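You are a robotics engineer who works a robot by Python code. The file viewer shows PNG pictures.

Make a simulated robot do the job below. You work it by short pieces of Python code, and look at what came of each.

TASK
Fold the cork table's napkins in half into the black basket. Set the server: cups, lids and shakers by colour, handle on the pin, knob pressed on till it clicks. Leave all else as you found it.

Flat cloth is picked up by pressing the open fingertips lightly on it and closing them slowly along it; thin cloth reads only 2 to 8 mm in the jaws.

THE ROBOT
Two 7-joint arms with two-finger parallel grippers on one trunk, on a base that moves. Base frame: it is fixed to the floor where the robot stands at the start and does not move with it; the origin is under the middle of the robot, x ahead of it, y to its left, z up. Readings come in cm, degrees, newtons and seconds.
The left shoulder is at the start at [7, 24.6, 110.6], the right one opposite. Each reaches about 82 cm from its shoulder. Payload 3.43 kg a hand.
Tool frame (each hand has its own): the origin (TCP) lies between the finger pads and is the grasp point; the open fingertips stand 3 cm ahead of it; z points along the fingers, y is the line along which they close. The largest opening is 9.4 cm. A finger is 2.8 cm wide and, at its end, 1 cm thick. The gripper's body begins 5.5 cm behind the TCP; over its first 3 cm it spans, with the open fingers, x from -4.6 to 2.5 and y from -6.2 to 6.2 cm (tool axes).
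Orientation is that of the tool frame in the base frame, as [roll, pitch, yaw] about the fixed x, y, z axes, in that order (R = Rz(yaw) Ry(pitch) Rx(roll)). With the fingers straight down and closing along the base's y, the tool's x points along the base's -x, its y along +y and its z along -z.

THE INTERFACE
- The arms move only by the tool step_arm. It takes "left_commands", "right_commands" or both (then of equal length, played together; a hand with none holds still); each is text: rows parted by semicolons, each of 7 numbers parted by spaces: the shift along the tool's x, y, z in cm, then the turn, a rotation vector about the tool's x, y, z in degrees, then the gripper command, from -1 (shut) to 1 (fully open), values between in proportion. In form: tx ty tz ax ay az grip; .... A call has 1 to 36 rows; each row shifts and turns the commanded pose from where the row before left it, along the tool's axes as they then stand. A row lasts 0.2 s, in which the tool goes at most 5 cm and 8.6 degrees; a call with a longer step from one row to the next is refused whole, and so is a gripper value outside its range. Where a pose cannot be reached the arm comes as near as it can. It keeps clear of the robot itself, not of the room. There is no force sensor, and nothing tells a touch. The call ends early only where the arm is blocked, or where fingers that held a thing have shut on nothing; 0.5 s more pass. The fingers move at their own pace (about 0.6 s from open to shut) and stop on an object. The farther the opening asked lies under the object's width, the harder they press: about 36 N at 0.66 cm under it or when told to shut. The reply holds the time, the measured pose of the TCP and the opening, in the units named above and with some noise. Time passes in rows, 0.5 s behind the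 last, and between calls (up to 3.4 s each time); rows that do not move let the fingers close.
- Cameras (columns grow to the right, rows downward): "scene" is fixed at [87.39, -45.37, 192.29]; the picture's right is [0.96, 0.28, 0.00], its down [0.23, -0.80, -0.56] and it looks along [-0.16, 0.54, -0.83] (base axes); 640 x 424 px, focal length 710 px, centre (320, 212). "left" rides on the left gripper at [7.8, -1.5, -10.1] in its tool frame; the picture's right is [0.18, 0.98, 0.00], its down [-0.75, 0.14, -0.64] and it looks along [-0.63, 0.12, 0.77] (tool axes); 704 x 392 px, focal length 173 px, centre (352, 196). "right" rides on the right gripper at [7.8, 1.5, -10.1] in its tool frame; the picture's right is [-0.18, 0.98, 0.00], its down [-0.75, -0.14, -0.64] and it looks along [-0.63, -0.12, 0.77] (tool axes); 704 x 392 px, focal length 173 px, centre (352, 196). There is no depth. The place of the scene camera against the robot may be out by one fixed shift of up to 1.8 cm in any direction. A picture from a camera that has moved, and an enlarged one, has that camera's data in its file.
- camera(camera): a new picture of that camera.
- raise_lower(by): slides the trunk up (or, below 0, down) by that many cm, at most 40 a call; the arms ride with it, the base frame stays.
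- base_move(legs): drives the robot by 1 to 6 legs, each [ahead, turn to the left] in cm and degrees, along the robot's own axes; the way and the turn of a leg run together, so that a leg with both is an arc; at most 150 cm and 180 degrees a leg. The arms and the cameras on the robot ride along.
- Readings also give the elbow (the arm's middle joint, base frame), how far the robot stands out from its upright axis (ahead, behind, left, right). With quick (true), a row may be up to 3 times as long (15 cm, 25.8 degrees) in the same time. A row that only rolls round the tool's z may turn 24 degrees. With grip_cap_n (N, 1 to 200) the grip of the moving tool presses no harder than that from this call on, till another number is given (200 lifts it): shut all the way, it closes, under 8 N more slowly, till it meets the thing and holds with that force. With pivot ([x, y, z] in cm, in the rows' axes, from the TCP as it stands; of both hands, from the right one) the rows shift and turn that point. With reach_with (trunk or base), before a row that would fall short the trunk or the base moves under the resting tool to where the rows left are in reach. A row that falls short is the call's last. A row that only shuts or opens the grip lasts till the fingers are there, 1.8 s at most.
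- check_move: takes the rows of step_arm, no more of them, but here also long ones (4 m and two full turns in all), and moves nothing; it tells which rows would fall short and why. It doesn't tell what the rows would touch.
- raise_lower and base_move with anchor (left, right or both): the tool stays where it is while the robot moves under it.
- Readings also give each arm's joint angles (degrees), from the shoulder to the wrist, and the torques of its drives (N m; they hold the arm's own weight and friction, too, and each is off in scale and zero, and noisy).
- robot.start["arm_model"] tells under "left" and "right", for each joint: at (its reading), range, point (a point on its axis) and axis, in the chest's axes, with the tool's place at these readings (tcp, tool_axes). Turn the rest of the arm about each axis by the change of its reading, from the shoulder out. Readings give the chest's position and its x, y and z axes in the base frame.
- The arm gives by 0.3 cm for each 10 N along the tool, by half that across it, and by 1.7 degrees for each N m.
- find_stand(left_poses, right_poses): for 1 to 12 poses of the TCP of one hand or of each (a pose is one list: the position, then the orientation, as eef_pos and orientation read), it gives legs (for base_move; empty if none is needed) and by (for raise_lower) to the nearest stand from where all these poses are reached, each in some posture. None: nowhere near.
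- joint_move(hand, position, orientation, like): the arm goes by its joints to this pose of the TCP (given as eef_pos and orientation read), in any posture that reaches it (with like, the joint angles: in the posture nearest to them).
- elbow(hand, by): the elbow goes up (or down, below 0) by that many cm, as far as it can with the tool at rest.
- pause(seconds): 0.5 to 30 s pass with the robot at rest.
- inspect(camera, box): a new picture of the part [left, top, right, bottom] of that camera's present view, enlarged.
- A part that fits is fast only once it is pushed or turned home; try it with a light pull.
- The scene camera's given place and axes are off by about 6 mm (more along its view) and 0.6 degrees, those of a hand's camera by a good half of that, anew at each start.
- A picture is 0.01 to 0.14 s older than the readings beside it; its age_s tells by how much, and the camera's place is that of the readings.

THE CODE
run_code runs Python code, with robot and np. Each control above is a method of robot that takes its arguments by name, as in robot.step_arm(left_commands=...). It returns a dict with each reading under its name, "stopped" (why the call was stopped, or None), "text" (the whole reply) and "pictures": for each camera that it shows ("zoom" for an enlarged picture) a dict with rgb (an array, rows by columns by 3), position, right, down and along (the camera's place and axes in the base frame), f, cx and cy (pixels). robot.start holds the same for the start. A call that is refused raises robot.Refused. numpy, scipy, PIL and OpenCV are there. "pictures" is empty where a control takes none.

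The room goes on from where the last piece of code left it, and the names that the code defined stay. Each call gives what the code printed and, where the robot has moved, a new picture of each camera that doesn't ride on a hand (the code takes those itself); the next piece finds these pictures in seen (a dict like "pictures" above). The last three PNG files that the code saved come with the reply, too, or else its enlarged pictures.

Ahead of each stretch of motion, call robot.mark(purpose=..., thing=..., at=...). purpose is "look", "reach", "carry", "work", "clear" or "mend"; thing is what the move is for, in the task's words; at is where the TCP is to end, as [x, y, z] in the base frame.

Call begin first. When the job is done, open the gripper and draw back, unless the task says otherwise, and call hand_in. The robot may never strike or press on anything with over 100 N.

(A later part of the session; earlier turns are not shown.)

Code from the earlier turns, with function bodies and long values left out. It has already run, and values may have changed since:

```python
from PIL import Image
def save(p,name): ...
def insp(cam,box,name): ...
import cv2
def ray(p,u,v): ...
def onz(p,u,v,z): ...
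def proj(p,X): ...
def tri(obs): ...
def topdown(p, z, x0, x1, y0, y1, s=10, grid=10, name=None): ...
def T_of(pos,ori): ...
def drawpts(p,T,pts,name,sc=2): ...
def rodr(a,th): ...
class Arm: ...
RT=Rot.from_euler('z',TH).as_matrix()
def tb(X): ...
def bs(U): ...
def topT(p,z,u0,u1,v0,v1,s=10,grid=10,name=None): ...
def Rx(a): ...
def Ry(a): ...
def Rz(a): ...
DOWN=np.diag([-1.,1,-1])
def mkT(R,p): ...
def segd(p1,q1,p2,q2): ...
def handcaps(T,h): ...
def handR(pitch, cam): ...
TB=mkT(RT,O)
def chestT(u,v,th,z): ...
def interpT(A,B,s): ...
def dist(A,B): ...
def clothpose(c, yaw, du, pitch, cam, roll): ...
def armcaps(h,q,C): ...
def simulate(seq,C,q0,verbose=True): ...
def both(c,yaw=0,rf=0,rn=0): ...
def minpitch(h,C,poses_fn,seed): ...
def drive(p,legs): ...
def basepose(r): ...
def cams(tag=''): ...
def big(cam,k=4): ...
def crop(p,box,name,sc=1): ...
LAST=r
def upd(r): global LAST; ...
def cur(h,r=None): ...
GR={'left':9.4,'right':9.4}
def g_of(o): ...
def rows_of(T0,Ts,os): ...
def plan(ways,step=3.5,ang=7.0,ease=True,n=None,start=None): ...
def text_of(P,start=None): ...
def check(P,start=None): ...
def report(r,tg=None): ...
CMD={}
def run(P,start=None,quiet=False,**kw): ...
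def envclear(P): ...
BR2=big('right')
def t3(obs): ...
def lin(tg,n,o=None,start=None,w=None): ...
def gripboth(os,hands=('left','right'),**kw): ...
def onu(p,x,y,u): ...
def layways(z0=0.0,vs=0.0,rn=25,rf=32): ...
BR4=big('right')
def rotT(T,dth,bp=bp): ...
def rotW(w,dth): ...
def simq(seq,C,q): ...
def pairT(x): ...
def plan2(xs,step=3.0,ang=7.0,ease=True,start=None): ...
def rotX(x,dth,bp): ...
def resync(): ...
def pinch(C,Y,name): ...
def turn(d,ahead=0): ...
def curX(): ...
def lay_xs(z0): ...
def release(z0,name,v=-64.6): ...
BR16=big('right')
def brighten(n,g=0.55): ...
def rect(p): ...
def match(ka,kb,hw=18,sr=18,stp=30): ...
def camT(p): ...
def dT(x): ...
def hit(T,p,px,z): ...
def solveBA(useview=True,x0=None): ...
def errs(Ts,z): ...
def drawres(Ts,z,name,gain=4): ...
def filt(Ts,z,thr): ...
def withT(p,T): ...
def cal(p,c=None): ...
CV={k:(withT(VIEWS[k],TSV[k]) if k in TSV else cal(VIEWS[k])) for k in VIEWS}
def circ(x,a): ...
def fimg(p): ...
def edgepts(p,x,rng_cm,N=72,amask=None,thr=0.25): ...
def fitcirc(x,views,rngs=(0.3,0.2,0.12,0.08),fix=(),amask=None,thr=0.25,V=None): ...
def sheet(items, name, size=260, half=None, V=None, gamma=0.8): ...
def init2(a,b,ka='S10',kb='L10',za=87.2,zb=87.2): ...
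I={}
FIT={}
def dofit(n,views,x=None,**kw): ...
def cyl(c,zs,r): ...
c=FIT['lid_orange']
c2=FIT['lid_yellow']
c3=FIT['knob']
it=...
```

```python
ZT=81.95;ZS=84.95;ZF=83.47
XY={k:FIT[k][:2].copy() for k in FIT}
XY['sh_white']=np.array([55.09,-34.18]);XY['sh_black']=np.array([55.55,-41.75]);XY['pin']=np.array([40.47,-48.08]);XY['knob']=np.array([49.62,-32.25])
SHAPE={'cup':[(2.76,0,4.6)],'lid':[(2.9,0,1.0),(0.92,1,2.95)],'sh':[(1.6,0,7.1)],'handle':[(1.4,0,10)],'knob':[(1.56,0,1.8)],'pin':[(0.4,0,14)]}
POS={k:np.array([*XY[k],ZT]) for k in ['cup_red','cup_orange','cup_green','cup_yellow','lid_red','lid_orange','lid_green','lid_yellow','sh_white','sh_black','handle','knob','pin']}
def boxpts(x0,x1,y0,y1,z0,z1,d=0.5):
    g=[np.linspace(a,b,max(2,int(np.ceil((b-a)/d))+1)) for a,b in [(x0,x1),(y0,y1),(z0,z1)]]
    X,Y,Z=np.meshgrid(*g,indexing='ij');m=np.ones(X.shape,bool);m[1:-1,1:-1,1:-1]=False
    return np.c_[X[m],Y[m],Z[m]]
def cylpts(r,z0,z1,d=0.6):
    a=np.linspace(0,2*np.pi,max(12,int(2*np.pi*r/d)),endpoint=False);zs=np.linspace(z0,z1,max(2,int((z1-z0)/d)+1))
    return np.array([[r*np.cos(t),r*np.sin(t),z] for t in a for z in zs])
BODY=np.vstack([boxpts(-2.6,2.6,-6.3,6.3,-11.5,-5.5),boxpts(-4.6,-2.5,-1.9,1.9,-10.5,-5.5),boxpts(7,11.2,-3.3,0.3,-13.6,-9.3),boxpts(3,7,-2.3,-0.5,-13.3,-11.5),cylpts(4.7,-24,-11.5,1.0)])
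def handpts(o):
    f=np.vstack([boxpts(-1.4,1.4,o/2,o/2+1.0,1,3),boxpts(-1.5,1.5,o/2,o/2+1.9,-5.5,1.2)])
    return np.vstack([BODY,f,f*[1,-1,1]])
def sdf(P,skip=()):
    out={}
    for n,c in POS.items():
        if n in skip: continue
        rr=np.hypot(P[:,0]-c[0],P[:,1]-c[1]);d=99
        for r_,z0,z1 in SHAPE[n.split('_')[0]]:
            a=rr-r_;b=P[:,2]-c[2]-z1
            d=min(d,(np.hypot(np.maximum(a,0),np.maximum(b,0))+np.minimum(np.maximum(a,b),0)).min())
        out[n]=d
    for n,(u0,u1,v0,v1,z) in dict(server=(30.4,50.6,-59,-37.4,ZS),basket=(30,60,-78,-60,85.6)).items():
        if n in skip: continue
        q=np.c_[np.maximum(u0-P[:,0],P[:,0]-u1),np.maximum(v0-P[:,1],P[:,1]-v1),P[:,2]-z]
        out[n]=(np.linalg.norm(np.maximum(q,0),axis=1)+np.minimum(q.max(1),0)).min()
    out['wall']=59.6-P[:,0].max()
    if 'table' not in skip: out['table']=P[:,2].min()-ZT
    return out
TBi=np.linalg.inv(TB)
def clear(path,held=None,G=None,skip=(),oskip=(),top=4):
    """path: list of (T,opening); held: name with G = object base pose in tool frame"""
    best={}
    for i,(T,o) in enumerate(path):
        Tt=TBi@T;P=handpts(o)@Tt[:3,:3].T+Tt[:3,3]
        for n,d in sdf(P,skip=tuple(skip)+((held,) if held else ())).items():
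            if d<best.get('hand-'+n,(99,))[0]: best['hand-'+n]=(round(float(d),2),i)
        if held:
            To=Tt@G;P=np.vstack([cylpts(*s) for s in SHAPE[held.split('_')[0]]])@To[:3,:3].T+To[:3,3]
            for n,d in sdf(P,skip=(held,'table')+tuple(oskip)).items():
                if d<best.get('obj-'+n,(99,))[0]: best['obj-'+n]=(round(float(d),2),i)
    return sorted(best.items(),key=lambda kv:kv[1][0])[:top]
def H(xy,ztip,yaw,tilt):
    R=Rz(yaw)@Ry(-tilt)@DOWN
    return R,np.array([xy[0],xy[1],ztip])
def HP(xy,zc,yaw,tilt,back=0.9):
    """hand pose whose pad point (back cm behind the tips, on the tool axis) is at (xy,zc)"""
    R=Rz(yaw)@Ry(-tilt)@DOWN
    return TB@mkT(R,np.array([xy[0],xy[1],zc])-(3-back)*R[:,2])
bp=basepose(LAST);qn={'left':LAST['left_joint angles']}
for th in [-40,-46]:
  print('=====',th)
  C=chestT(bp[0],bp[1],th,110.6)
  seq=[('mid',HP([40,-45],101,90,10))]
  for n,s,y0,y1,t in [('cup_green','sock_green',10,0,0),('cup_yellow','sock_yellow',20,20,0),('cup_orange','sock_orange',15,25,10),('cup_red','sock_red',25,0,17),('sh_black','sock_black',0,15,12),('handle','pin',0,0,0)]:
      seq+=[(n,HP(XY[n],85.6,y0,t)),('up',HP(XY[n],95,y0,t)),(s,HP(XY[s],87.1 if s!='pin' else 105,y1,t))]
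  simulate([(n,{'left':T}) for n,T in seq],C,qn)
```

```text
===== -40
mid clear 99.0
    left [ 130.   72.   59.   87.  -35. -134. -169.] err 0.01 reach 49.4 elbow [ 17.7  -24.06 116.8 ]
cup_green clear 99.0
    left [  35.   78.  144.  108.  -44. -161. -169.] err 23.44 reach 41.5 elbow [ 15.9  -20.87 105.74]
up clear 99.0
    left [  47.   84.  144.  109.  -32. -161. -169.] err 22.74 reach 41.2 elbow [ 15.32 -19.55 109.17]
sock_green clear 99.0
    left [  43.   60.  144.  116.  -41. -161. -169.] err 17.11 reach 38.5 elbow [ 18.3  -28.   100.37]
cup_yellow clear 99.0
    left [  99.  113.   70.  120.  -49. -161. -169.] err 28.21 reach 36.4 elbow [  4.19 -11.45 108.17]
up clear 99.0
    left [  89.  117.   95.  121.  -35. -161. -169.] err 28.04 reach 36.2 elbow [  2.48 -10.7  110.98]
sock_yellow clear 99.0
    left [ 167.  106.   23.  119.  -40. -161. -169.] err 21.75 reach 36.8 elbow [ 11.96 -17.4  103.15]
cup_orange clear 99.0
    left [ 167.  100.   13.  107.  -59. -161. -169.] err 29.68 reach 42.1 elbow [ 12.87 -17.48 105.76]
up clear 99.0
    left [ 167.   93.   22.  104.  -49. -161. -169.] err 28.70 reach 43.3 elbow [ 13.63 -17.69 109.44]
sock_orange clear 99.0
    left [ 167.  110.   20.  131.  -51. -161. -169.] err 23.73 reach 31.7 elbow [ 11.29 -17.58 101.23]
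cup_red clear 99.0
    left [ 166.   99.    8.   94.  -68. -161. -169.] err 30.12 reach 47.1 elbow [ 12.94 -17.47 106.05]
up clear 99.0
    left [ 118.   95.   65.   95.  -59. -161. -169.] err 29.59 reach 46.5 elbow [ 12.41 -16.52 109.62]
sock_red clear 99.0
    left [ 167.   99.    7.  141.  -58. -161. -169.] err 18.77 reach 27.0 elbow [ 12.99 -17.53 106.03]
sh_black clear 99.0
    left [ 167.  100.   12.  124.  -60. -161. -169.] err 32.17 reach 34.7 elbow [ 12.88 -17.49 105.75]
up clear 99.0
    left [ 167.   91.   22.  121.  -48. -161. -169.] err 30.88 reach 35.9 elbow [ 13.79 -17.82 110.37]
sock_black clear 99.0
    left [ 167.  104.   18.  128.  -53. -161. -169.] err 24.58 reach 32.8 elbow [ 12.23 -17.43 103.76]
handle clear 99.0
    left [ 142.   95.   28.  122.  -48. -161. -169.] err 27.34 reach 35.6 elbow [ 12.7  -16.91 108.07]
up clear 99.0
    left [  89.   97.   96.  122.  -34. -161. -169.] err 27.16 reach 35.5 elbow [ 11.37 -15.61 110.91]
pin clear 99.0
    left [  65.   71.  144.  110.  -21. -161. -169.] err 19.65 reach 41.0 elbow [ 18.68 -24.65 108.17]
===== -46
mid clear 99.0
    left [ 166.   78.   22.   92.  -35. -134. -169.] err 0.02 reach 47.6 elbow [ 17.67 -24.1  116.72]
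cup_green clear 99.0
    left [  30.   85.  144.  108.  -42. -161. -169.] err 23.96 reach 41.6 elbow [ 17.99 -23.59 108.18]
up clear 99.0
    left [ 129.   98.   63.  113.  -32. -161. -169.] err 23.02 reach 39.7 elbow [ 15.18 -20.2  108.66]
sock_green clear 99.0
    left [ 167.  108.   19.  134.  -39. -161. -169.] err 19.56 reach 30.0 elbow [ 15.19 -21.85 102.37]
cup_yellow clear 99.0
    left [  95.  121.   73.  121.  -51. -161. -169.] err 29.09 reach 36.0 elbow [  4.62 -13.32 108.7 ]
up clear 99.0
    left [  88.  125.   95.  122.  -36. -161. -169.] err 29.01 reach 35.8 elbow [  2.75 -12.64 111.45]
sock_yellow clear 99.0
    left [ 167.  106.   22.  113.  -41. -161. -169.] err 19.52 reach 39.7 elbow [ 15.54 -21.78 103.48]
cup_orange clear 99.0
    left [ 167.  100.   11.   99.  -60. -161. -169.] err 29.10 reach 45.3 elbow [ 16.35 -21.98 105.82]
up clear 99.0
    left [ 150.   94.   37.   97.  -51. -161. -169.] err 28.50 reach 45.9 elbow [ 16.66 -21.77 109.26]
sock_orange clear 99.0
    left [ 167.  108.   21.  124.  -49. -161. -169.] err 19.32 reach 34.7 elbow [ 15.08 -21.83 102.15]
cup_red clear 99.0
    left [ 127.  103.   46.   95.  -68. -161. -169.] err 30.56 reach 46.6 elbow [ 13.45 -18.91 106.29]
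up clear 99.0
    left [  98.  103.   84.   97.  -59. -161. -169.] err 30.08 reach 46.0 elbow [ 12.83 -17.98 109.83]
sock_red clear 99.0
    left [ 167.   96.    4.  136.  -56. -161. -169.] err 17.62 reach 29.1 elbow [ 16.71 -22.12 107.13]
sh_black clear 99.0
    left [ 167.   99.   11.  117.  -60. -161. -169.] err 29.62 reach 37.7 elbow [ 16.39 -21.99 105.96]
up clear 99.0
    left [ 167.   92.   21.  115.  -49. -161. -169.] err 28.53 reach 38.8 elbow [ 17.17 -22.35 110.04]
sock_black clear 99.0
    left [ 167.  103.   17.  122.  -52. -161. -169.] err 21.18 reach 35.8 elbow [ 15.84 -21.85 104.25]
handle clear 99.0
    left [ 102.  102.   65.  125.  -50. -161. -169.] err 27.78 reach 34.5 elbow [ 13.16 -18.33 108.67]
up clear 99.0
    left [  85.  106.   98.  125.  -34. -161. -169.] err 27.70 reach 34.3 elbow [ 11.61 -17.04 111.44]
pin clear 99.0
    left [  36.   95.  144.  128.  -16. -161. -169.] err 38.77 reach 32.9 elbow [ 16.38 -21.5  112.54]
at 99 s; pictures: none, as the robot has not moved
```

```python
for th in [-40]:
  print('=====',th)
  C=chestT(bp[0],bp[1],th,110.6)
  seq=[('mid',HP([40,-45],101,-90,5))]
  for n,s,y0,y1,t in [('cup_green','sock_green',-10,-10,0),('cup_yellow','sock_yellow',10,10,0),('cup_orange','sock_orange',15,25,10),('cup_red','sock_red',25,0,17),('sh_black','sock_black',0,15,12),('handle','pin',0,0,0)]:
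      seq+=[(n,HP(XY[n],85.6,y0,t)),('up',HP(XY[n],95,y0,t)),(s,HP(XY[s],87.1 if s!='pin' else 105,y1,t))]
  simulate([(n,{'left':T}) for n,T in seq],C,qn)
```

```text
===== -40
mid clear 99.0
    left [166.  37. -14.  90.  -7. -79. -42.] err 0.00 reach 48.6 elbow [ 10.93 -29.53 131.86]
cup_green clear 99.0
    left [145.  37. -31.  84.   5. -55.   4.] err 0.00 reach 50.5 elbow [ 16.5  -33.38 127.14]
up clear 99.0
    left [155.  32. -35.  83.   9. -69.   8.] err 0.00 reach 50.7 elbow [ 13.11 -33.36 131.12]
sock_green clear 99.0
    left [142.  13. -15.  98.  12. -49.  24.] err 0.00 reach 45.6 elbow [ 12.59 -45.37 130.96]
cup_yellow clear 99.0
    left [167.  46. -73.  87.  14. -53. -14.] err 0.01 reach 49.5 elbow [ 11.5  -23.91 127.97]
up clear 99.0
    left [167.  35. -76.  86.  24. -67. -13.] err 0.01 reach 49.6 elbow [  9.6  -27.32 131.92]
sock_yellow clear 99.0
    left [131.  19. -32.  78.  33. -62.  22.] err 0.00 reach 52.4 elbow [ 16.98 -43.75 126.23]
cup_orange clear 99.0
    left [117.  43. -34.  46.  33. -65.  15.] err 0.01 reach 59.8 elbow [ 21.01 -34.34 117.67]
up clear 99.0
    left [129.  40. -40.  45.  33. -76.  20.] err 0.00 reach 59.9 elbow [ 19.54 -34.2  121.96]
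sock_orange clear 99.0
    left [126.   1. -30.  79.  37. -53.  46.] err 0.01 reach 52.0 elbow [ 13.42 -52.89 125.34]
cup_red clear 99.0
    left [125.  55. -43.  46.  30. -56.   8.] err 0.01 reach 59.8 elbow [ 19.33 -27.76 117.45]
up clear 99.0
    left [138.  50. -52.  46.  31. -66.  13.] err 0.00 reach 59.8 elbow [ 17.96 -28.2  121.84]
sock_red clear 99.0
    left [151.  10. -33. 119.  25. -17.  -7.] err 0.02 reach 36.8 elbow [  9.39 -43.25 134.16]
sh_black clear 99.0
    left [117.  27. -28.  54.  32. -58.  12.] err 0.01 reach 58.4 elbow [ 20.37 -42.54 119.65]
up clear 99.0
    left [127.  25. -31.  53.  32. -69.  17.] err 0.00 reach 58.4 elbow [ 18.63 -42.05 123.95]
sock_black clear 99.0
    left [128.   9. -31.  80.  33. -48.  28.] err 0.00 reach 51.7 elbow [ 15.31 -49.04 125.93]
handle clear 99.0
    left [147.  34. -49.  91.  22. -51.  -9.] err 0.00 reach 48.1 elbow [ 15.32 -33.48 128.73]
up clear 99.0
    left [156.  26. -54.  90.  24. -65.  -4.] err 0.00 reach 48.3 elbow [ 11.62 -34.54 132.71]
pin clear 99.0
    left [151.   5. -34.  83.  37. -84.  27.] err 0.00 reach 50.8 elbow [  8.04 -45.58 134.44]
at 99 s; pictures: none, as the robot has not moved
```

```python
def path1(ways,step=3.0,ang=7.0,start=None,h='left'):
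    return plan({h:ways},step=step,ang=ang,start={h:CMD[h] if start is None else start})[h]
def up(T,dz): T=T.copy();T[2,3]+=dz;return T
def down(A,B,o,w):
    s=np.cumsum(w)/np.sum(w);return [(interpT(A,B,x),o) for x in s]
TgG=HP(XY['cup_green'],85.55,-25,0)
parkR=TB@mkT(Rz(10)@handR(38,'near'),[11.5,-66,101])
wl=[(HP([45,-52],101,-130,12),5),(HP([44,-38],98,-60,3),6.6),(up(TgG,3.6),6.6)]
wr=[(interpT(CMD['right'],parkR,0.6),4),(interpT(CMD['right'],parkR,0.95),4),(parkR,4)]
P=plan({'left':wl,'right':wr},step=3.5,ang=7.8,start=dict(CMD))
print(clear(P['left']),envclear(P)['hands']);check(P,dict(CMD))
print(clear(down(up(TgG,3.6),TgG,6.6,[1]*4)))
```

```text
[('hand-cup_green', (1.78, 23)), ('hand-server', (3.31, 23)), ('hand-pin', (3.98, 12)), ('hand-handle', (4.58, 23))] 7.3
24 rows
every row is in reach
[('hand-server', (0.23, 3)), ('hand-cup_green', (0.54, 3)), ('hand-table', (2.7, 3)), ('hand-knob', (2.88, 3))]
at 99 s; pictures: scene
```

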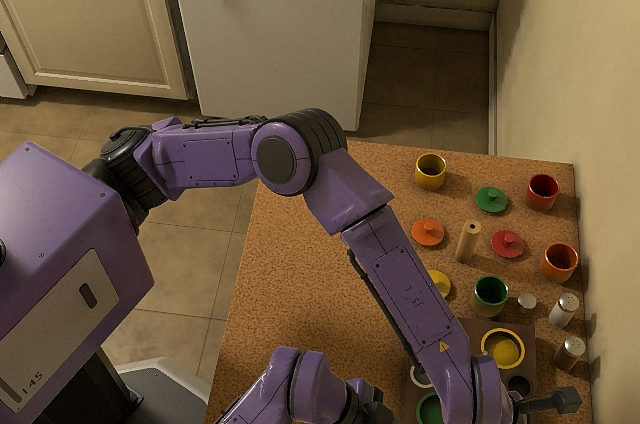

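```python
TgG=HP(XY['cup_green'],85.6,-48,0)
wl=[(HP([45,-52],101,-135,12),5),(HP([44,-38],98,-72,3),6.7),(up(TgG,3.2),6.7)]
P=plan({'left':wl,'right':wr},step=3.5,ang=7.8,start=dict(CMD))
print(clear(P['left']),clear(down(up(TgG,3.6),TgG,6.7,[1]*4)))
print(robot.check_move(**text_of(P,dict(CMD)))['text'])
robot.mark(purpose='reach',thing='green cup',at=list(map(float,TgG[:3,3])))
r=run(P,start=dict(CMD))
def zoomon(cam,X,half):
    """enlarged calibrated picture around table point X, half size in cm"""
    p=robot.camera(camera=cam)['pictures'][cam];p['cam']=cam;q=cal(p)
    uv=proj(q,bs(X));d=(bs(X)-q['position'])@q['along']
    H_,W_=p['rgb'].shape[:2];hh=min(max(half/d*q['f'],H_/12),H_/2);ww=hh*W_/H_
    x0=np.clip(uv[0]-ww,0,W_-2*ww);y0=np.clip(uv[1]-hh,0,H_-2*hh)
    z=robot.inspect(camera=cam,box=[int(x0),int(y0),int(x0+2*ww),int(y0+2*hh)])['pictures']['zoom'];z['cam']=cam
    return cal(z)
def overlay(p,circs=(),pts=(),name='a.png',sc=2,gamma=0.8):
    im=cv2.resize(p['rgb'],None,fx=sc,fy=sc,interpolation=cv2.INTER_CUBIC);im=(255*(im/255)**gamma).astype(np.uint8)
    a=np.linspace(0,2*np.pi,48,endpoint=False)
    for c in circs:
        for q in proj(p,circ(np.array(c,float),a))*sc-0.5: cv2.circle(im,(int(q[0]*8),int(q[1]*8)),8,(0,255,255),-1,cv2.LINE_AA,3)
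    for X in pts:
        q=proj(p,X)*sc-0.5;cv2.circle(im,(int(q[0]*8),int(q[1]*8)),20,(255,0,255),-1,cv2.LINE_AA,3)
    Image.fromarray(im).save(name)
def tippts(h='left'):
    T=cur(h);o=LAST[h+'_opening']
    return [T[:3,:3]@np.array([x,s*o/2,3])+T[:3,3] for x in(-1.4,1.4) for s in(-1,1)]
z=zoomon('left',[*XY['cup_green'],87],5)
overlay(z,[FIT['cup_green']],tippts())
print(fitcirc(FIT['cup_green'],['z'],rngs=(0.15,0.1),fix=(2,3),V={'z':z}))
```

```text
[('hand-cup_green', (1.47, 21)), ('hand-server', (3.05, 21)), ('hand-pin', (4.09, 12)), ('hand-knob', (4.31, 21))] [('hand-cup_green', (0.59, 3)), ('hand-server', (0.77, 3)), ('hand-knob', (1.51, 3)), ('hand-table', (2.75, 3))]
every row is in reach
t 104.1 stopped: None chest z 110.62 base [-28.13 -52.61 -24.8 ]
left tcp(table) [ 43.15 -32.59  90.86] open 6.62 q [132.6, 36.5, 3.4, 71.0, -11.0, -70.9, -13.2] tq [16.01, -8.04, 3.72, -6.3, 0.04, -0.04, -0.01] err [ 0.02  0.09 -0.04] 0.22deg
right tcp(table) [ 11.49 -65.95 100.98] open 4.01 q [88.1, 26.9, 101.1, 125.8, -89.4, -98.4, 93.4] tq [15.62, -1.66, 7.34, 0.09, -0.73, -0.07, -0.17] err [-0.01  0.05 -0.02] 0.26deg
(array([ 43.1 , -32.63,  86.54,   2.48]), 71, 0.0064925998243919765)
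at 104 s; pictures: scene, a.png
```

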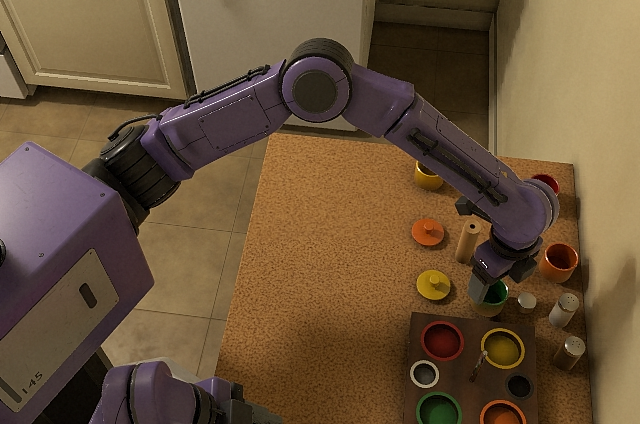

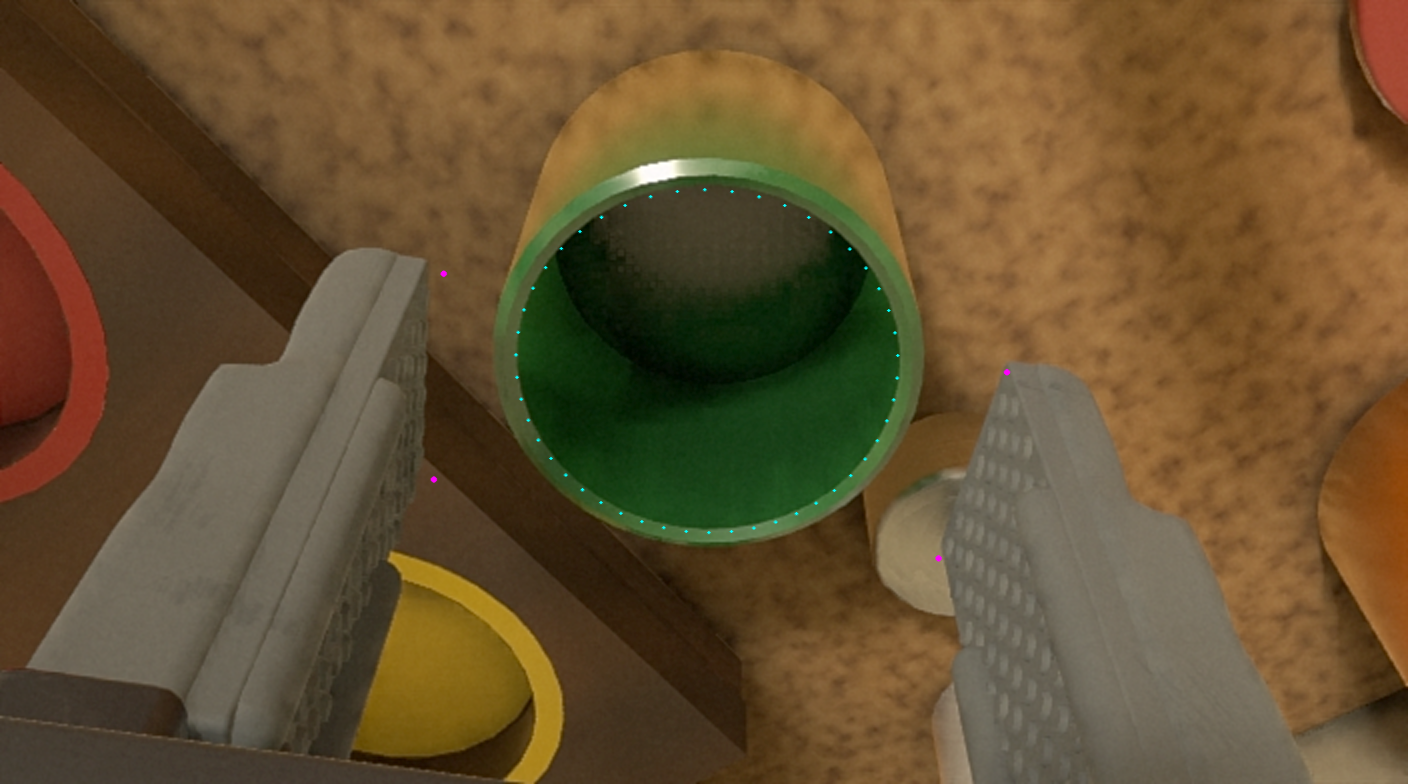

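```python
def grasp(T,o,cap,w=(1,1.1,0.8,0.4)):
    P=down(CMD['left'],T,o,w)
    r=run({'left':P},start=dict(CMD),quiet=True)
    assert not r['stopped']
    r=upd(robot.step_arm(left_commands='0 0 0 0 0 0 -1',grip_cap_n=cap));GR['left']=0
    print('grasp: t',r['time'],'opening',r['left_opening'],'err',(cur('left')[:3,3]-T[:3,3])@RT,r['stopped'])
    return r
def Gof(name,T): return np.linalg.inv(TBi@T)@mkT(np.eye(3),POS[name])
def held_path(name,T,ways,step=2.8,ang=7,o=None,top=4,oskip=()):
    p=path1([(w,0) for w in ways],step=step,ang=ang,start=T)
    wd={'cup':5.5,'lid':1.8,'sh':3.2,'handle':2.8,'knob':3.1}[name.split('_')[0]]
    print(name,len(p),'rows',clear([(t,wd) for t,_ in p],name,Gof(name,T),top=top,oskip=oskip))
    return p
DZC=ZF-ZT
TpG=HP(XY['sock_green'],85.6+DZC,-5,0)
ways=[up(TgG,4.2),HP([36,-40],91.2,-30,0),HP([33.2,-48],91,-15,0),up(TpG,3.2),up(TpG,2.1)]
p=held_path('cup_green',TgG,ways)
r=grasp(TgG,6.7,14)
assert 5.1<r['left_opening']<5.7
robot.mark(purpose='carry',thing='green cup',at=list(map(float,TpG[:3,3])))
r=run({'left':p},start=dict(CMD))
z=zoomon('left',[*XY['sock_green'],87],5.5)
c=[*XY['sock_green'],FIT['cup_green'][2]+DZC+2.1,2.48]
print(c,fitcirc(c,['z'],rngs=(0.2,0.12,0.08),fix=(3,),V={'z':z}),fitcirc(c,['z'],rngs=(0.2,0.12,0.08),fix=(2,3),V={'z':z}))
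overlay(z,[c,FIT['sock_green']],tippts())
```

```text
cup_green 14 rows [('obj-server', (0.62, 13)), ('hand-server', (1.41, 0)), ('hand-pin', (1.52, 13)), ('obj-knob', (2.19, 0))]
grasp: t 106.5 opening 5.53 err [-0.02  0.08  0.  ] None
t 109.9 stopped: None chest z 110.59 base [-28.13 -52.61 -24.8 ]
left tcp(table) [ 35.7  -54.05  91.32] open 5.51 q [133.3, 6.0, 4.5, 81.0, 7.6, -62.1, 41.3] tq [17.22, -1.03, 1.07, -6.64, -0.06, 0.05, -0.03] err [0.01 0.03 0.  ] 0.30deg
right tcp(table) [ 11.48 -65.94 100.99] open 4.01 q [88.1, 26.9, 101.2, 125.8, -89.4, -98.4, 93.4] tq [15.47, -0.64, 6.83, 0.53, -0.65, -0.06, -0.15]
[np.float64(35.68695425337744), np.float64(-54.08949995891211), np.float64(90.15953092801226), 2.48] (array([ 35.29, -54.2 ,  90.8 ,   2.48]), 65, 0.018716577986528295) (array([ 35.66, -54.04,  90.16,   2.48]), 62, 0.004626197654622981)
at 110 s; pictures: scene, a.png
```

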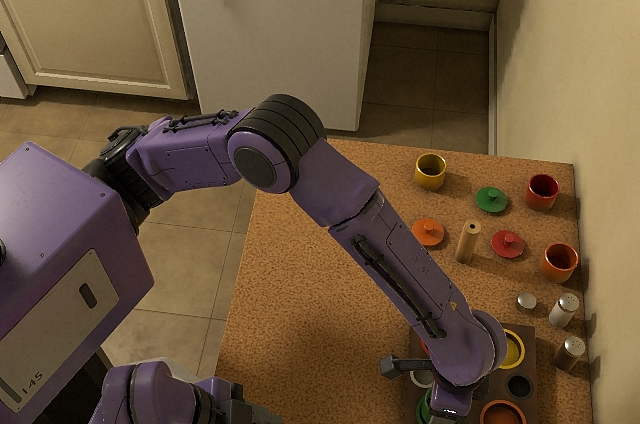

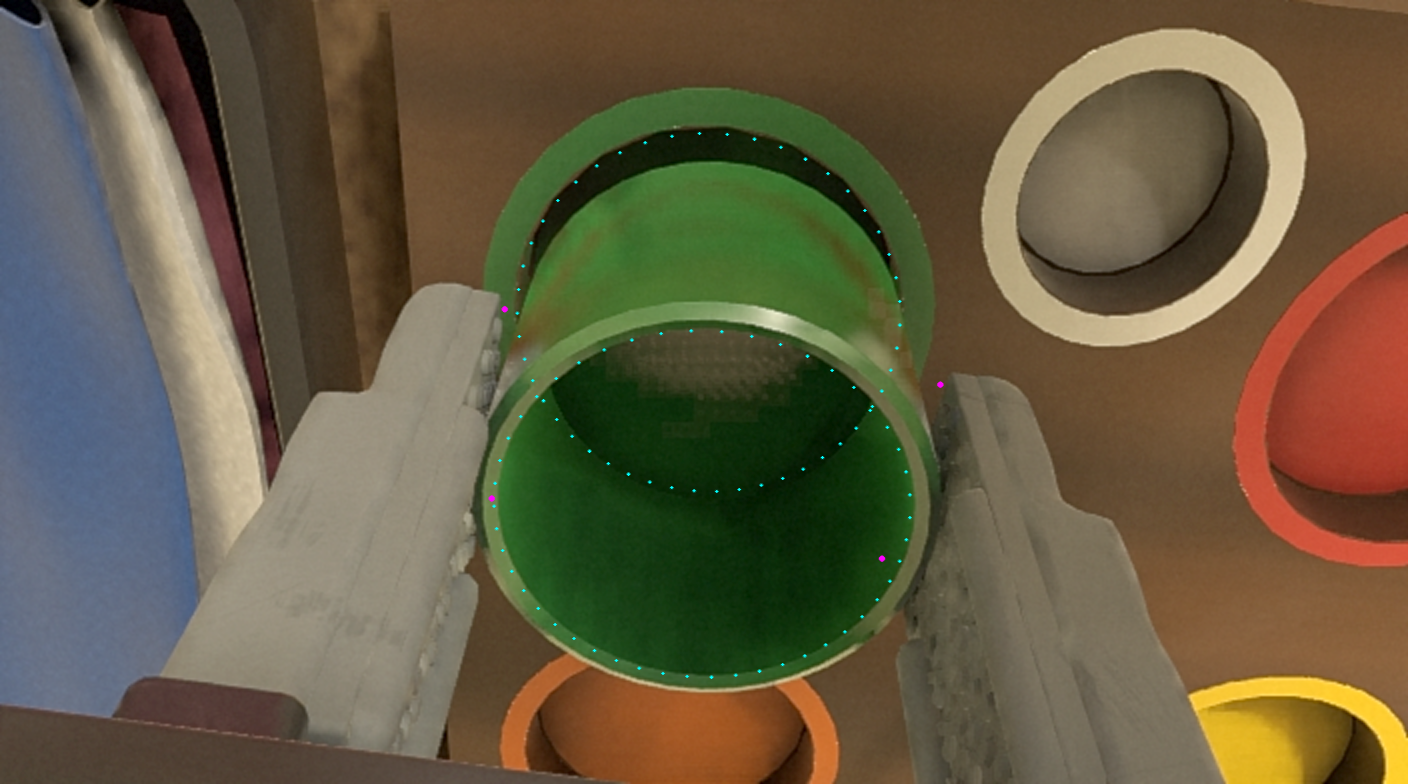

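```python
def setdown(T,press=0.05,w=(0.8,1,0.8,0.5,0.25)):
    Tt=up(T,-press)
    r=run({'left':down(CMD['left'],Tt,0,w)},start=dict(CMD),quiet=True)
    e=(cur('left')[:3,3]-Tt[:3,3])@RT
    print('setdown: t',r['time'],'opening',r['left_opening'],'err',e,'ang %.2f'%dist(cur('left'),Tt)[1],r['stopped'])
    return e
def leave(o,ways,thing,nxt,at,step=3.2,ang=7.5,first=None,top=4):
    """open, then go through ways [(T,opening)]"""
    T=CMD['left'];GR['left']=o
    p=path1(ways,step=step,ang=ang,start=T)
    print('leave',len(p),'rows',clear(p,top=top))
    return [(T,o)]+p
def go_next(p,thing,nxt,at,nclear=3):
    robot.mark(purpose='clear',thing=thing,at=list(map(float,p[nclear][0][:3,3])))
    r=run({'left':p[:1]},start=dict(CMD),quiet=True)
    robot.mark(purpose='reach',thing=nxt,at=list(map(float,at[:3,3])))
    r=run({'left':p[1:]},start=dict(CMD),quiet=True)
    print('at',r['time'],tb(cur('left')[:3,3]),r['left_joint angles'],r['stopped'])
    return r
e=setdown(TpG)
assert e[2]<0.3
POS['cup_green']=np.array([*XY['sock_green'],ZF])
TgY=HP(XY['cup_yellow'],85.6,15,0)
p=leave(6.6,[(up(TpG,4.2),6.6),(HP([32,-42],94,0,0),6.8),(HP([30.5,-22],93,10,0),7),(up(TgY,3.8),7),(up(TgY,3.0),7)],None,None,None)
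print(robot.check_move(**text_of({'left':p},dict(CMD)))['text'])
```

```text
setdown: t 111.3 opening 5.51 err [-0.01  0.06  0.14] ang 0.20 None
leave 19 rows [('hand-cup_green', (0.54, 0)), ('hand-pin', (1.24, 0)), ('hand-cup_yellow', (1.37, 18)), ('hand-basket', (2.35, 0))]
every row is in reach
at 111 s; pictures: scene
```

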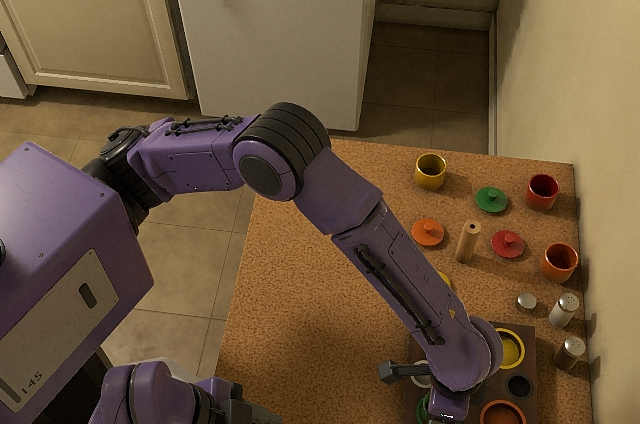

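```python
ZF=83.53;DZC=ZF-ZT;POS['cup_green'][2]=ZF
r=go_next(p,'green cup','yellow cup',TgY)
z=zoomon('left',[*XY['cup_yellow'],87],5)
f=fitcirc(FIT['cup_yellow'],['z'],rngs=(0.15,0.1),fix=(2,3),V={'z':z});print(f,FIT['cup_yellow'])
assert np.linalg.norm(f[0][:2]-XY['cup_yellow'])<0.2
r=grasp(TgY,7,14)
assert 5.1<r['left_opening']<5.7
TpY=HP(XY['sock_yellow'],85.6+DZC,15,0)
robot.mark(purpose='carry',thing='yellow cup',at=list(map(float,TpY[:3,3])))
p=held_path('cup_yellow',TgY,[up(TgY,5),HP([31.5,-10.5],97.2,20,0)])
r=run({'left':p},start=dict(CMD),quiet=True)
r=turn(-15.5)
GY=Gof('cup_yellow',TgY)
p=path1([(HP([43.8,-35],96.5,12,0),0),(up(TpY,4.5),0),(up(TpY,2.1),0)],step=2.8)
print(clear([(t,5.5) for t,_ in p+down(up(TpY,2),TpY,0,[1,1])],'cup_yellow',GY,oskip=('server',)))
```

```text
at 116.2 [31.86 -7.79 90.64] [154.3, 38.7, -44.4, 85.4, 7.9, -58.4, 5.0] None
(array([31.88, -7.77, 86.54,  2.49]), 65, 0.004192993386924518) [31.92 -7.85 86.54  2.49]
grasp: t 118.5 opening 5.56 err [-0.04  0.09 -0.01] None
cup_yellow 7 rows [('hand-table', (3.67, 0)), ('hand-lid_orange', (6.29, 0)), ('obj-lid_green', (6.67, 0)), ('obj-lid_orange', (6.89, 0))]
time: 120.3
left_eef_pos: [83.79, 35.69, 99.3]
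left_orientation: [179.8, 0.1, -151.5]
left_opening: 4.45
left_joint angles: [157.6, 24.7, -49.4, 88.9, 21.1, -68.3, 9.2]
left_joint torques: [9.02, -12.69, -0.25, -6.83, 0.08, 0.04, 0.05]
left_elbow: [60.1, 17.2, 133.4]
right_eef_pos: [72.2, -22.15, 100.99]
right_orientation: [-179.8, 38.2, -161.5]
right_opening: 4.01
right_joint angles: [88.0, 26.9, 101.1, 125.8, -89.5, -98.4, 93.4]
right_joint torques: [14.47, -0.47, 6.55, 0.6, -0.78, 0.0, -0.15]
right_elbow: [53.6, -58.1, 110.3]
left joints allow a turn about the tool's z of: [190.0, -180.0]
trunk travel left (down, up): [-68.7, 15.3]
robot x, y, heading: [31.06, -14.75, -16.4]
stands out: [46.0, 27.0, 69.0, 41.0]
chest position: [31.17, -14.56, 110.65]
chest axes: [[0.9568, -0.2906, -0.0002], [0.2906, 0.9568, -0.0002], [0.0002, 0.0001, 1.0]]
stopped in row 7 (left hand): the held thing left the tool; the commanded pose is now the measured one
t 122.7 stopped: None chest z 110.65 base [-28.31 -52.34 -40.9 ]
left tcp(table) [ 40.54 -27.87  99.28] open 0.0 q [157.5, 24.8, -49.3, 88.7, 21.1, -68.5, 9.3] tq [9.04, -12.43, 0.29, -7.53, -0.04, 0.05, 0.08]
right tcp(table) [  6.4  -76.04 100.99] open 4.01 q [88.1, 26.9, 101.0, 125.8, -89.5, -98.3, 93.4] tq [15.35, -1.52, 7.01, 0.05, -0.68, -0.1, -0.15]
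[('hand-server', (1.33, 10)), ('obj-handle', (1.83, 0)), ('hand-pin', (2.86, 10)), ('hand-handle', (4.33, 0))]
at 123 s; pictures: scene, 627_zoom.png
```

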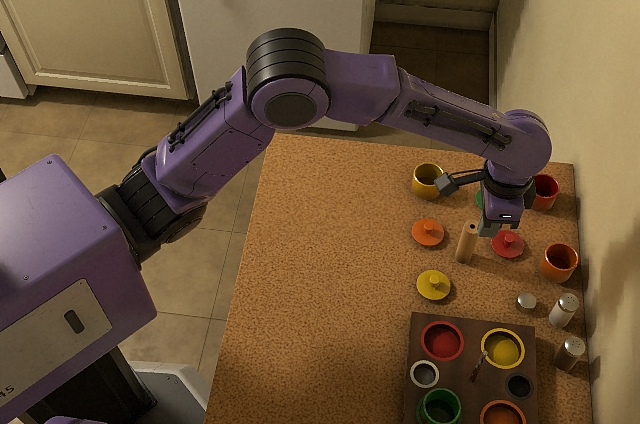

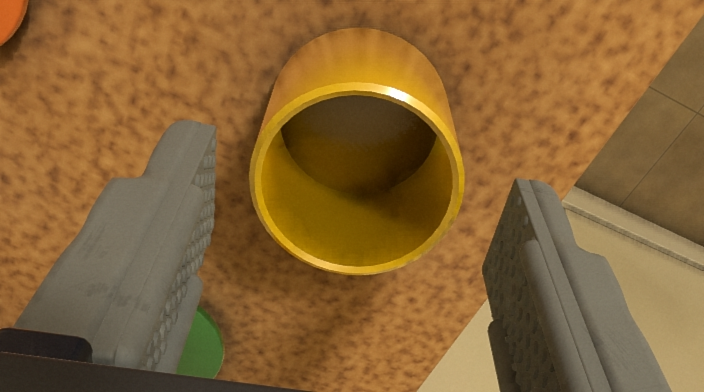

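```python
BS24=big('scene');BL24=big('left');BR24=big('right')
CV['S24']=cal(BS24);CV['L24']=cal(BL24);CV['R24']=cal(BR24)
topT(CV['S24'],86.54,22,62,-60,0,s=20,grid=5,name='a.png');topT(CV['L24'],86.54,22,62,-60,0,s=20,grid=5,name='b.png');
z=zoomon('scene',[31.5,-10,85],5);overlay(z,name='c.png')
```

```text
at 123 s; pictures: a.png, b.png, c.png
```

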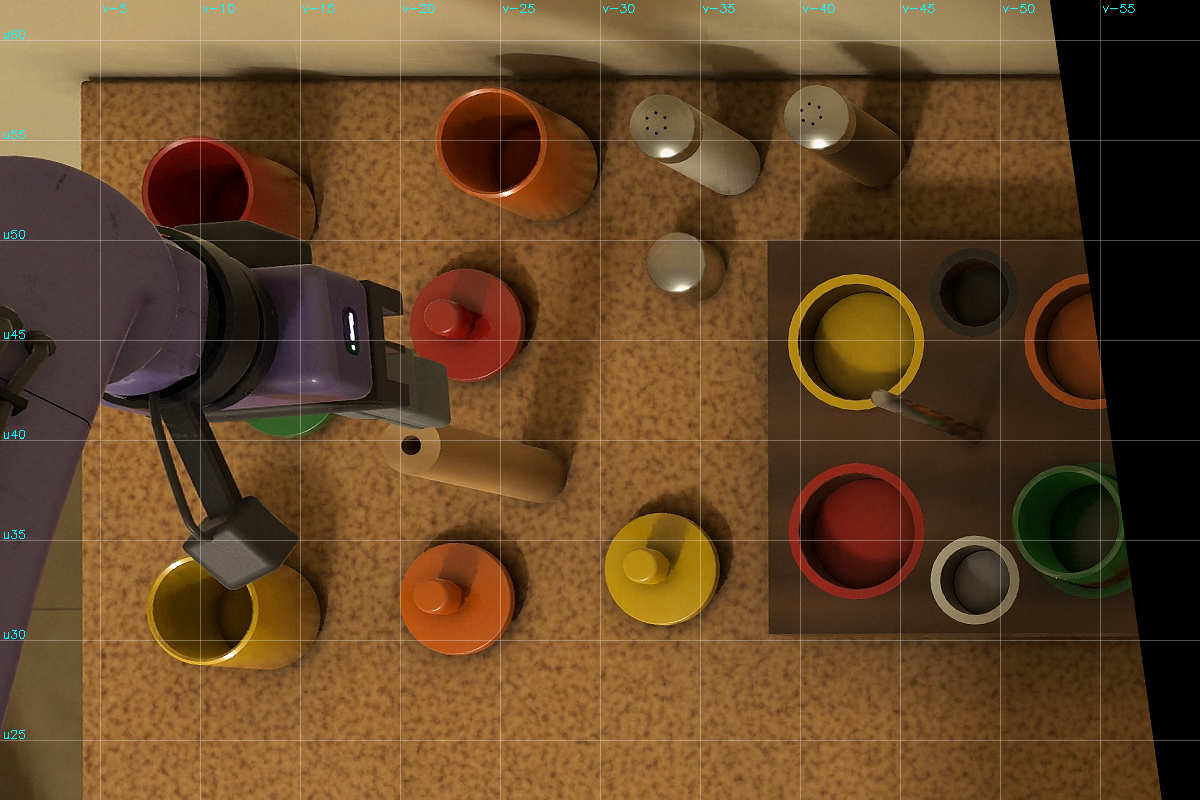

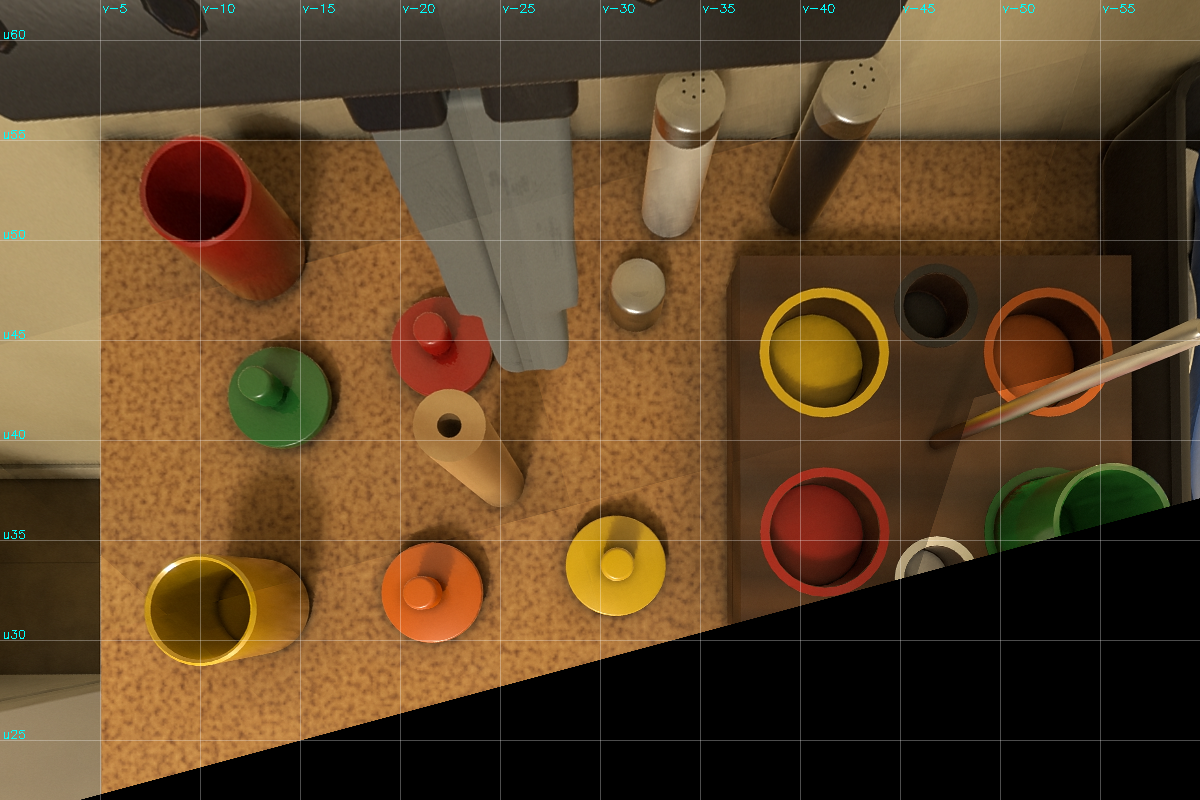

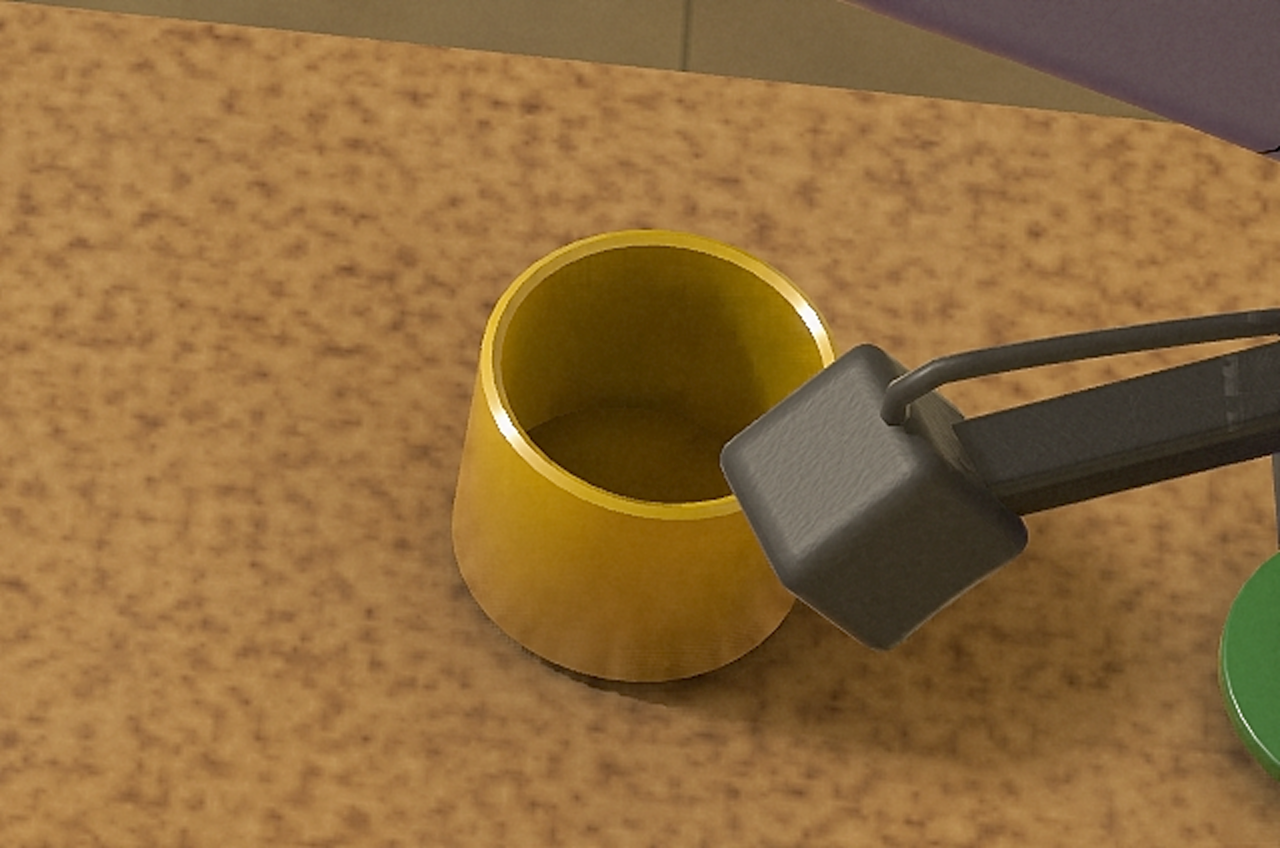

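```python
I['cup_yellow']=[31.5,-10.05,86.54,2.48]
dofit('cup_yellow',['S24','L24'],rngs=(0.2,0.12,0.08))
print('green in socket',fitcirc([*XY['sock_green'],88.13,2.48],['S24','L24','R24'],rngs=(0.2,0.12,0.08)))
XY['cup_yellow']=FIT['cup_yellow'][:2].copy();POS['cup_yellow'][:2]=XY['cup_yellow']
_run=run
def run(P,start=None,quiet=False,**kw):
    r=_run(P,start,quiet,**kw)
    if r['stopped']:
        resync();raise RuntimeError('stopped: '+str(r['stopped']))
    return r
resync();GR['left']=0.0
ZC=84.85
TgY=HP(XY['cup_yellow'],ZC,15,0)
p=path1([(HP([34.5,-16],96,10,0),7),(up(TgY,5.0),7),(up(TgY,3.0),7)],step=3)
p=[(T,min(7,2.5*(i+1))) for i,(T,o) in enumerate(p)]
print(clear(p))
robot.mark(purpose='mend',thing='yellow cup',at=list(map(float,TgY[:3,3])))
r=run({'left':p},start=dict(CMD),quiet=True)
r=grasp(TgY,7,26)
r=run({'left':down(CMD['left'],up(TgY,2.0),0,[0.4,0.8,0.5])},start=dict(CMD))
z=zoomon('left',[*XY['cup_yellow'],88],5)
c=[*XY['cup_yellow'],88.54,2.48]
print(fitcirc(c,['z'],rngs=(0.15,0.1),fix=(2,3),V={'z':z}),c)
overlay(z,[c],tippts())
```

```text
cup_yellow [ 31.52 -10.6   87.18   2.47] 116 0.014
green in socket (array([ 35.7 , -53.99,  88.16,   2.48]), 151, 0.015969776809876834)
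[('hand-cup_yellow', (0.84, 10)), ('hand-handle', (3.67, 4)), ('hand-lid_orange', (4.61, 10)), ('hand-table', (5.0, 10))]
grasp: t 127.7 opening 5.54 err [ 0.01 -0.04  0.05] None
t 128.8 stopped: None chest z 110.65 base [-28.31 -52.34 -40.9 ]
left tcp(table) [ 31.52 -10.63  88.96] open 5.54 q [151.5, 37.1, -73.1, 93.5, 38.9, -54.3, -23.2] tq [5.72, -15.47, -2.81, -6.17, -0.02, -0.1, 0.08] err [-0.01 -0.03  0.01] 0.14deg
right tcp(table) [  6.4  -76.05 100.98] open 4.01 q [88.1, 26.9, 101.0, 125.8, -89.5, -98.3, 93.4] tq [15.43, -1.15, 6.81, 0.27, -0.69, -0.03, -0.15]
(array([ 31.54, -10.57,  88.54,   2.48]), 64, 0.008895486200545045) [np.float64(31.521106022013402), np.float64(-10.601436980713606), 88.54, 2.48]
at 129 s; pictures: scene, a.png
```

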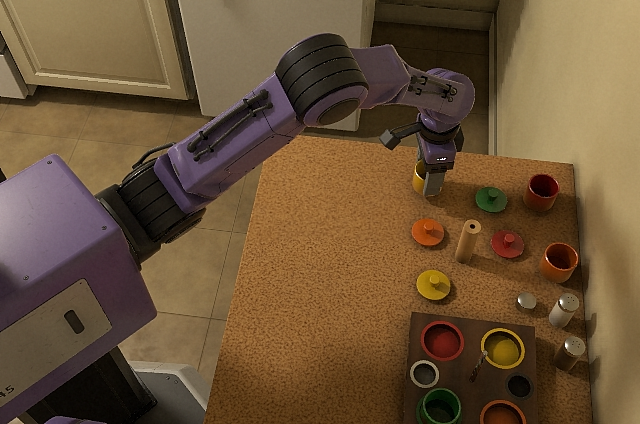

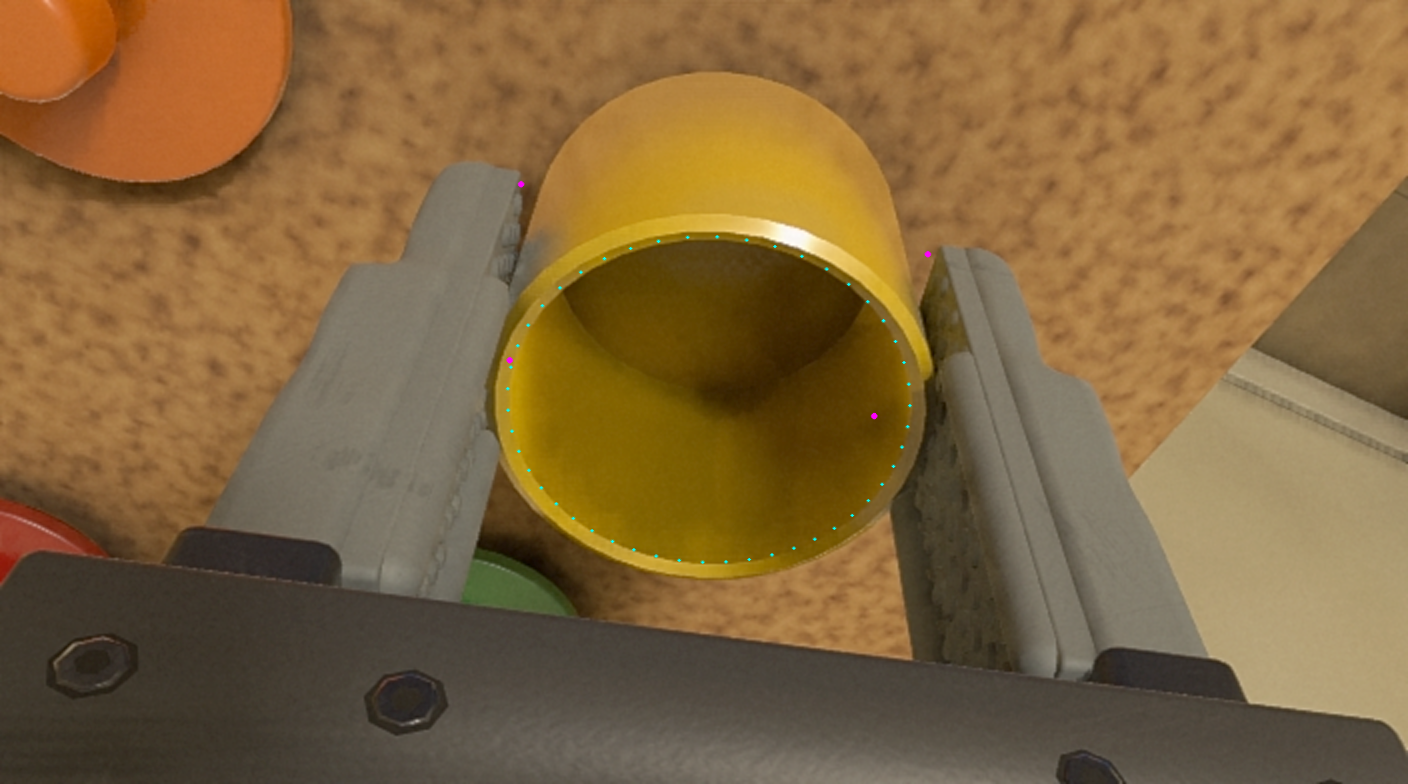

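```python
ZF=83.55;DZC=ZF-ZT
GY=Gof('cup_yellow',TgY)
TpY=HP(XY['sock_yellow'],ZC+DZC,15,0)
p=path1([(HP([31.5,-14],89.5,13,0),0),(HP([32,-25],90,10,0),0),(HP([38.5,-34.5],90,12,0),0),(up(TpY,3.0),0),(up(TpY,2.1),0)],step=2.8)
print(len(p),clear([(t,5.5) for t,_ in p],'cup_yellow',GY),clear([(up(TpY,-0.05),6.6)],skip=('cup_yellow',)))
robot.mark(purpose='carry',thing='yellow cup',at=list(map(float,TpY[:3,3])))
r=run({'left':p},start=dict(CMD),quiet=True)
def checkcup(sock,name='a.png'):
    z=zoomon('left',[*XY[sock],87],5.5)
    c=[*XY[sock],86.54+DZC+2.1,2.48]
    f=fitcirc(c,['z'],rngs=(0.2,0.12,0.08),fix=(2,3),V={'z':z})
    s=fitcirc(FIT[sock],['z'],rngs=(0.15,0.1),fix=(2,3),V={'z':z},amask=lambda a,p:np.cos(a-np.arctan2(*(tb(p['position'])[:2]-XY[sock])[::-1]))>0.2)
    print('cup',f,'socket seen',s,'socket',XY[sock],'opening',LAST['left_opening'])
    overlay(z,[c,FIT[sock]],name=name)
    return f[0][:2]-XY[sock]
d=checkcup('sock_yellow');print(d)
```

```text
16 [('obj-server', (0.7, 15)), ('obj-lid_orange', (2.02, 3)), ('hand-handle', (2.12, 8)), ('obj-lid_yellow', (2.2, 7))] [('hand-server', (0.55, 0)), ('hand-pin', (2.16, 0)), ('hand-table', (3.55, 0)), ('hand-knob', (5.44, 0))]
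cup (array([ 45.25, -42.06,  90.24,   2.48]), 68, 0.021074654258981515) socket seen (array([ 45.19, -42.08,  84.95,   2.95]), 31, 0.00626526374887341) socket [ 45.25 -42.06] opening 5.54
[-0.01 -0.01]
at 133 s; pictures: scene, a.png
```

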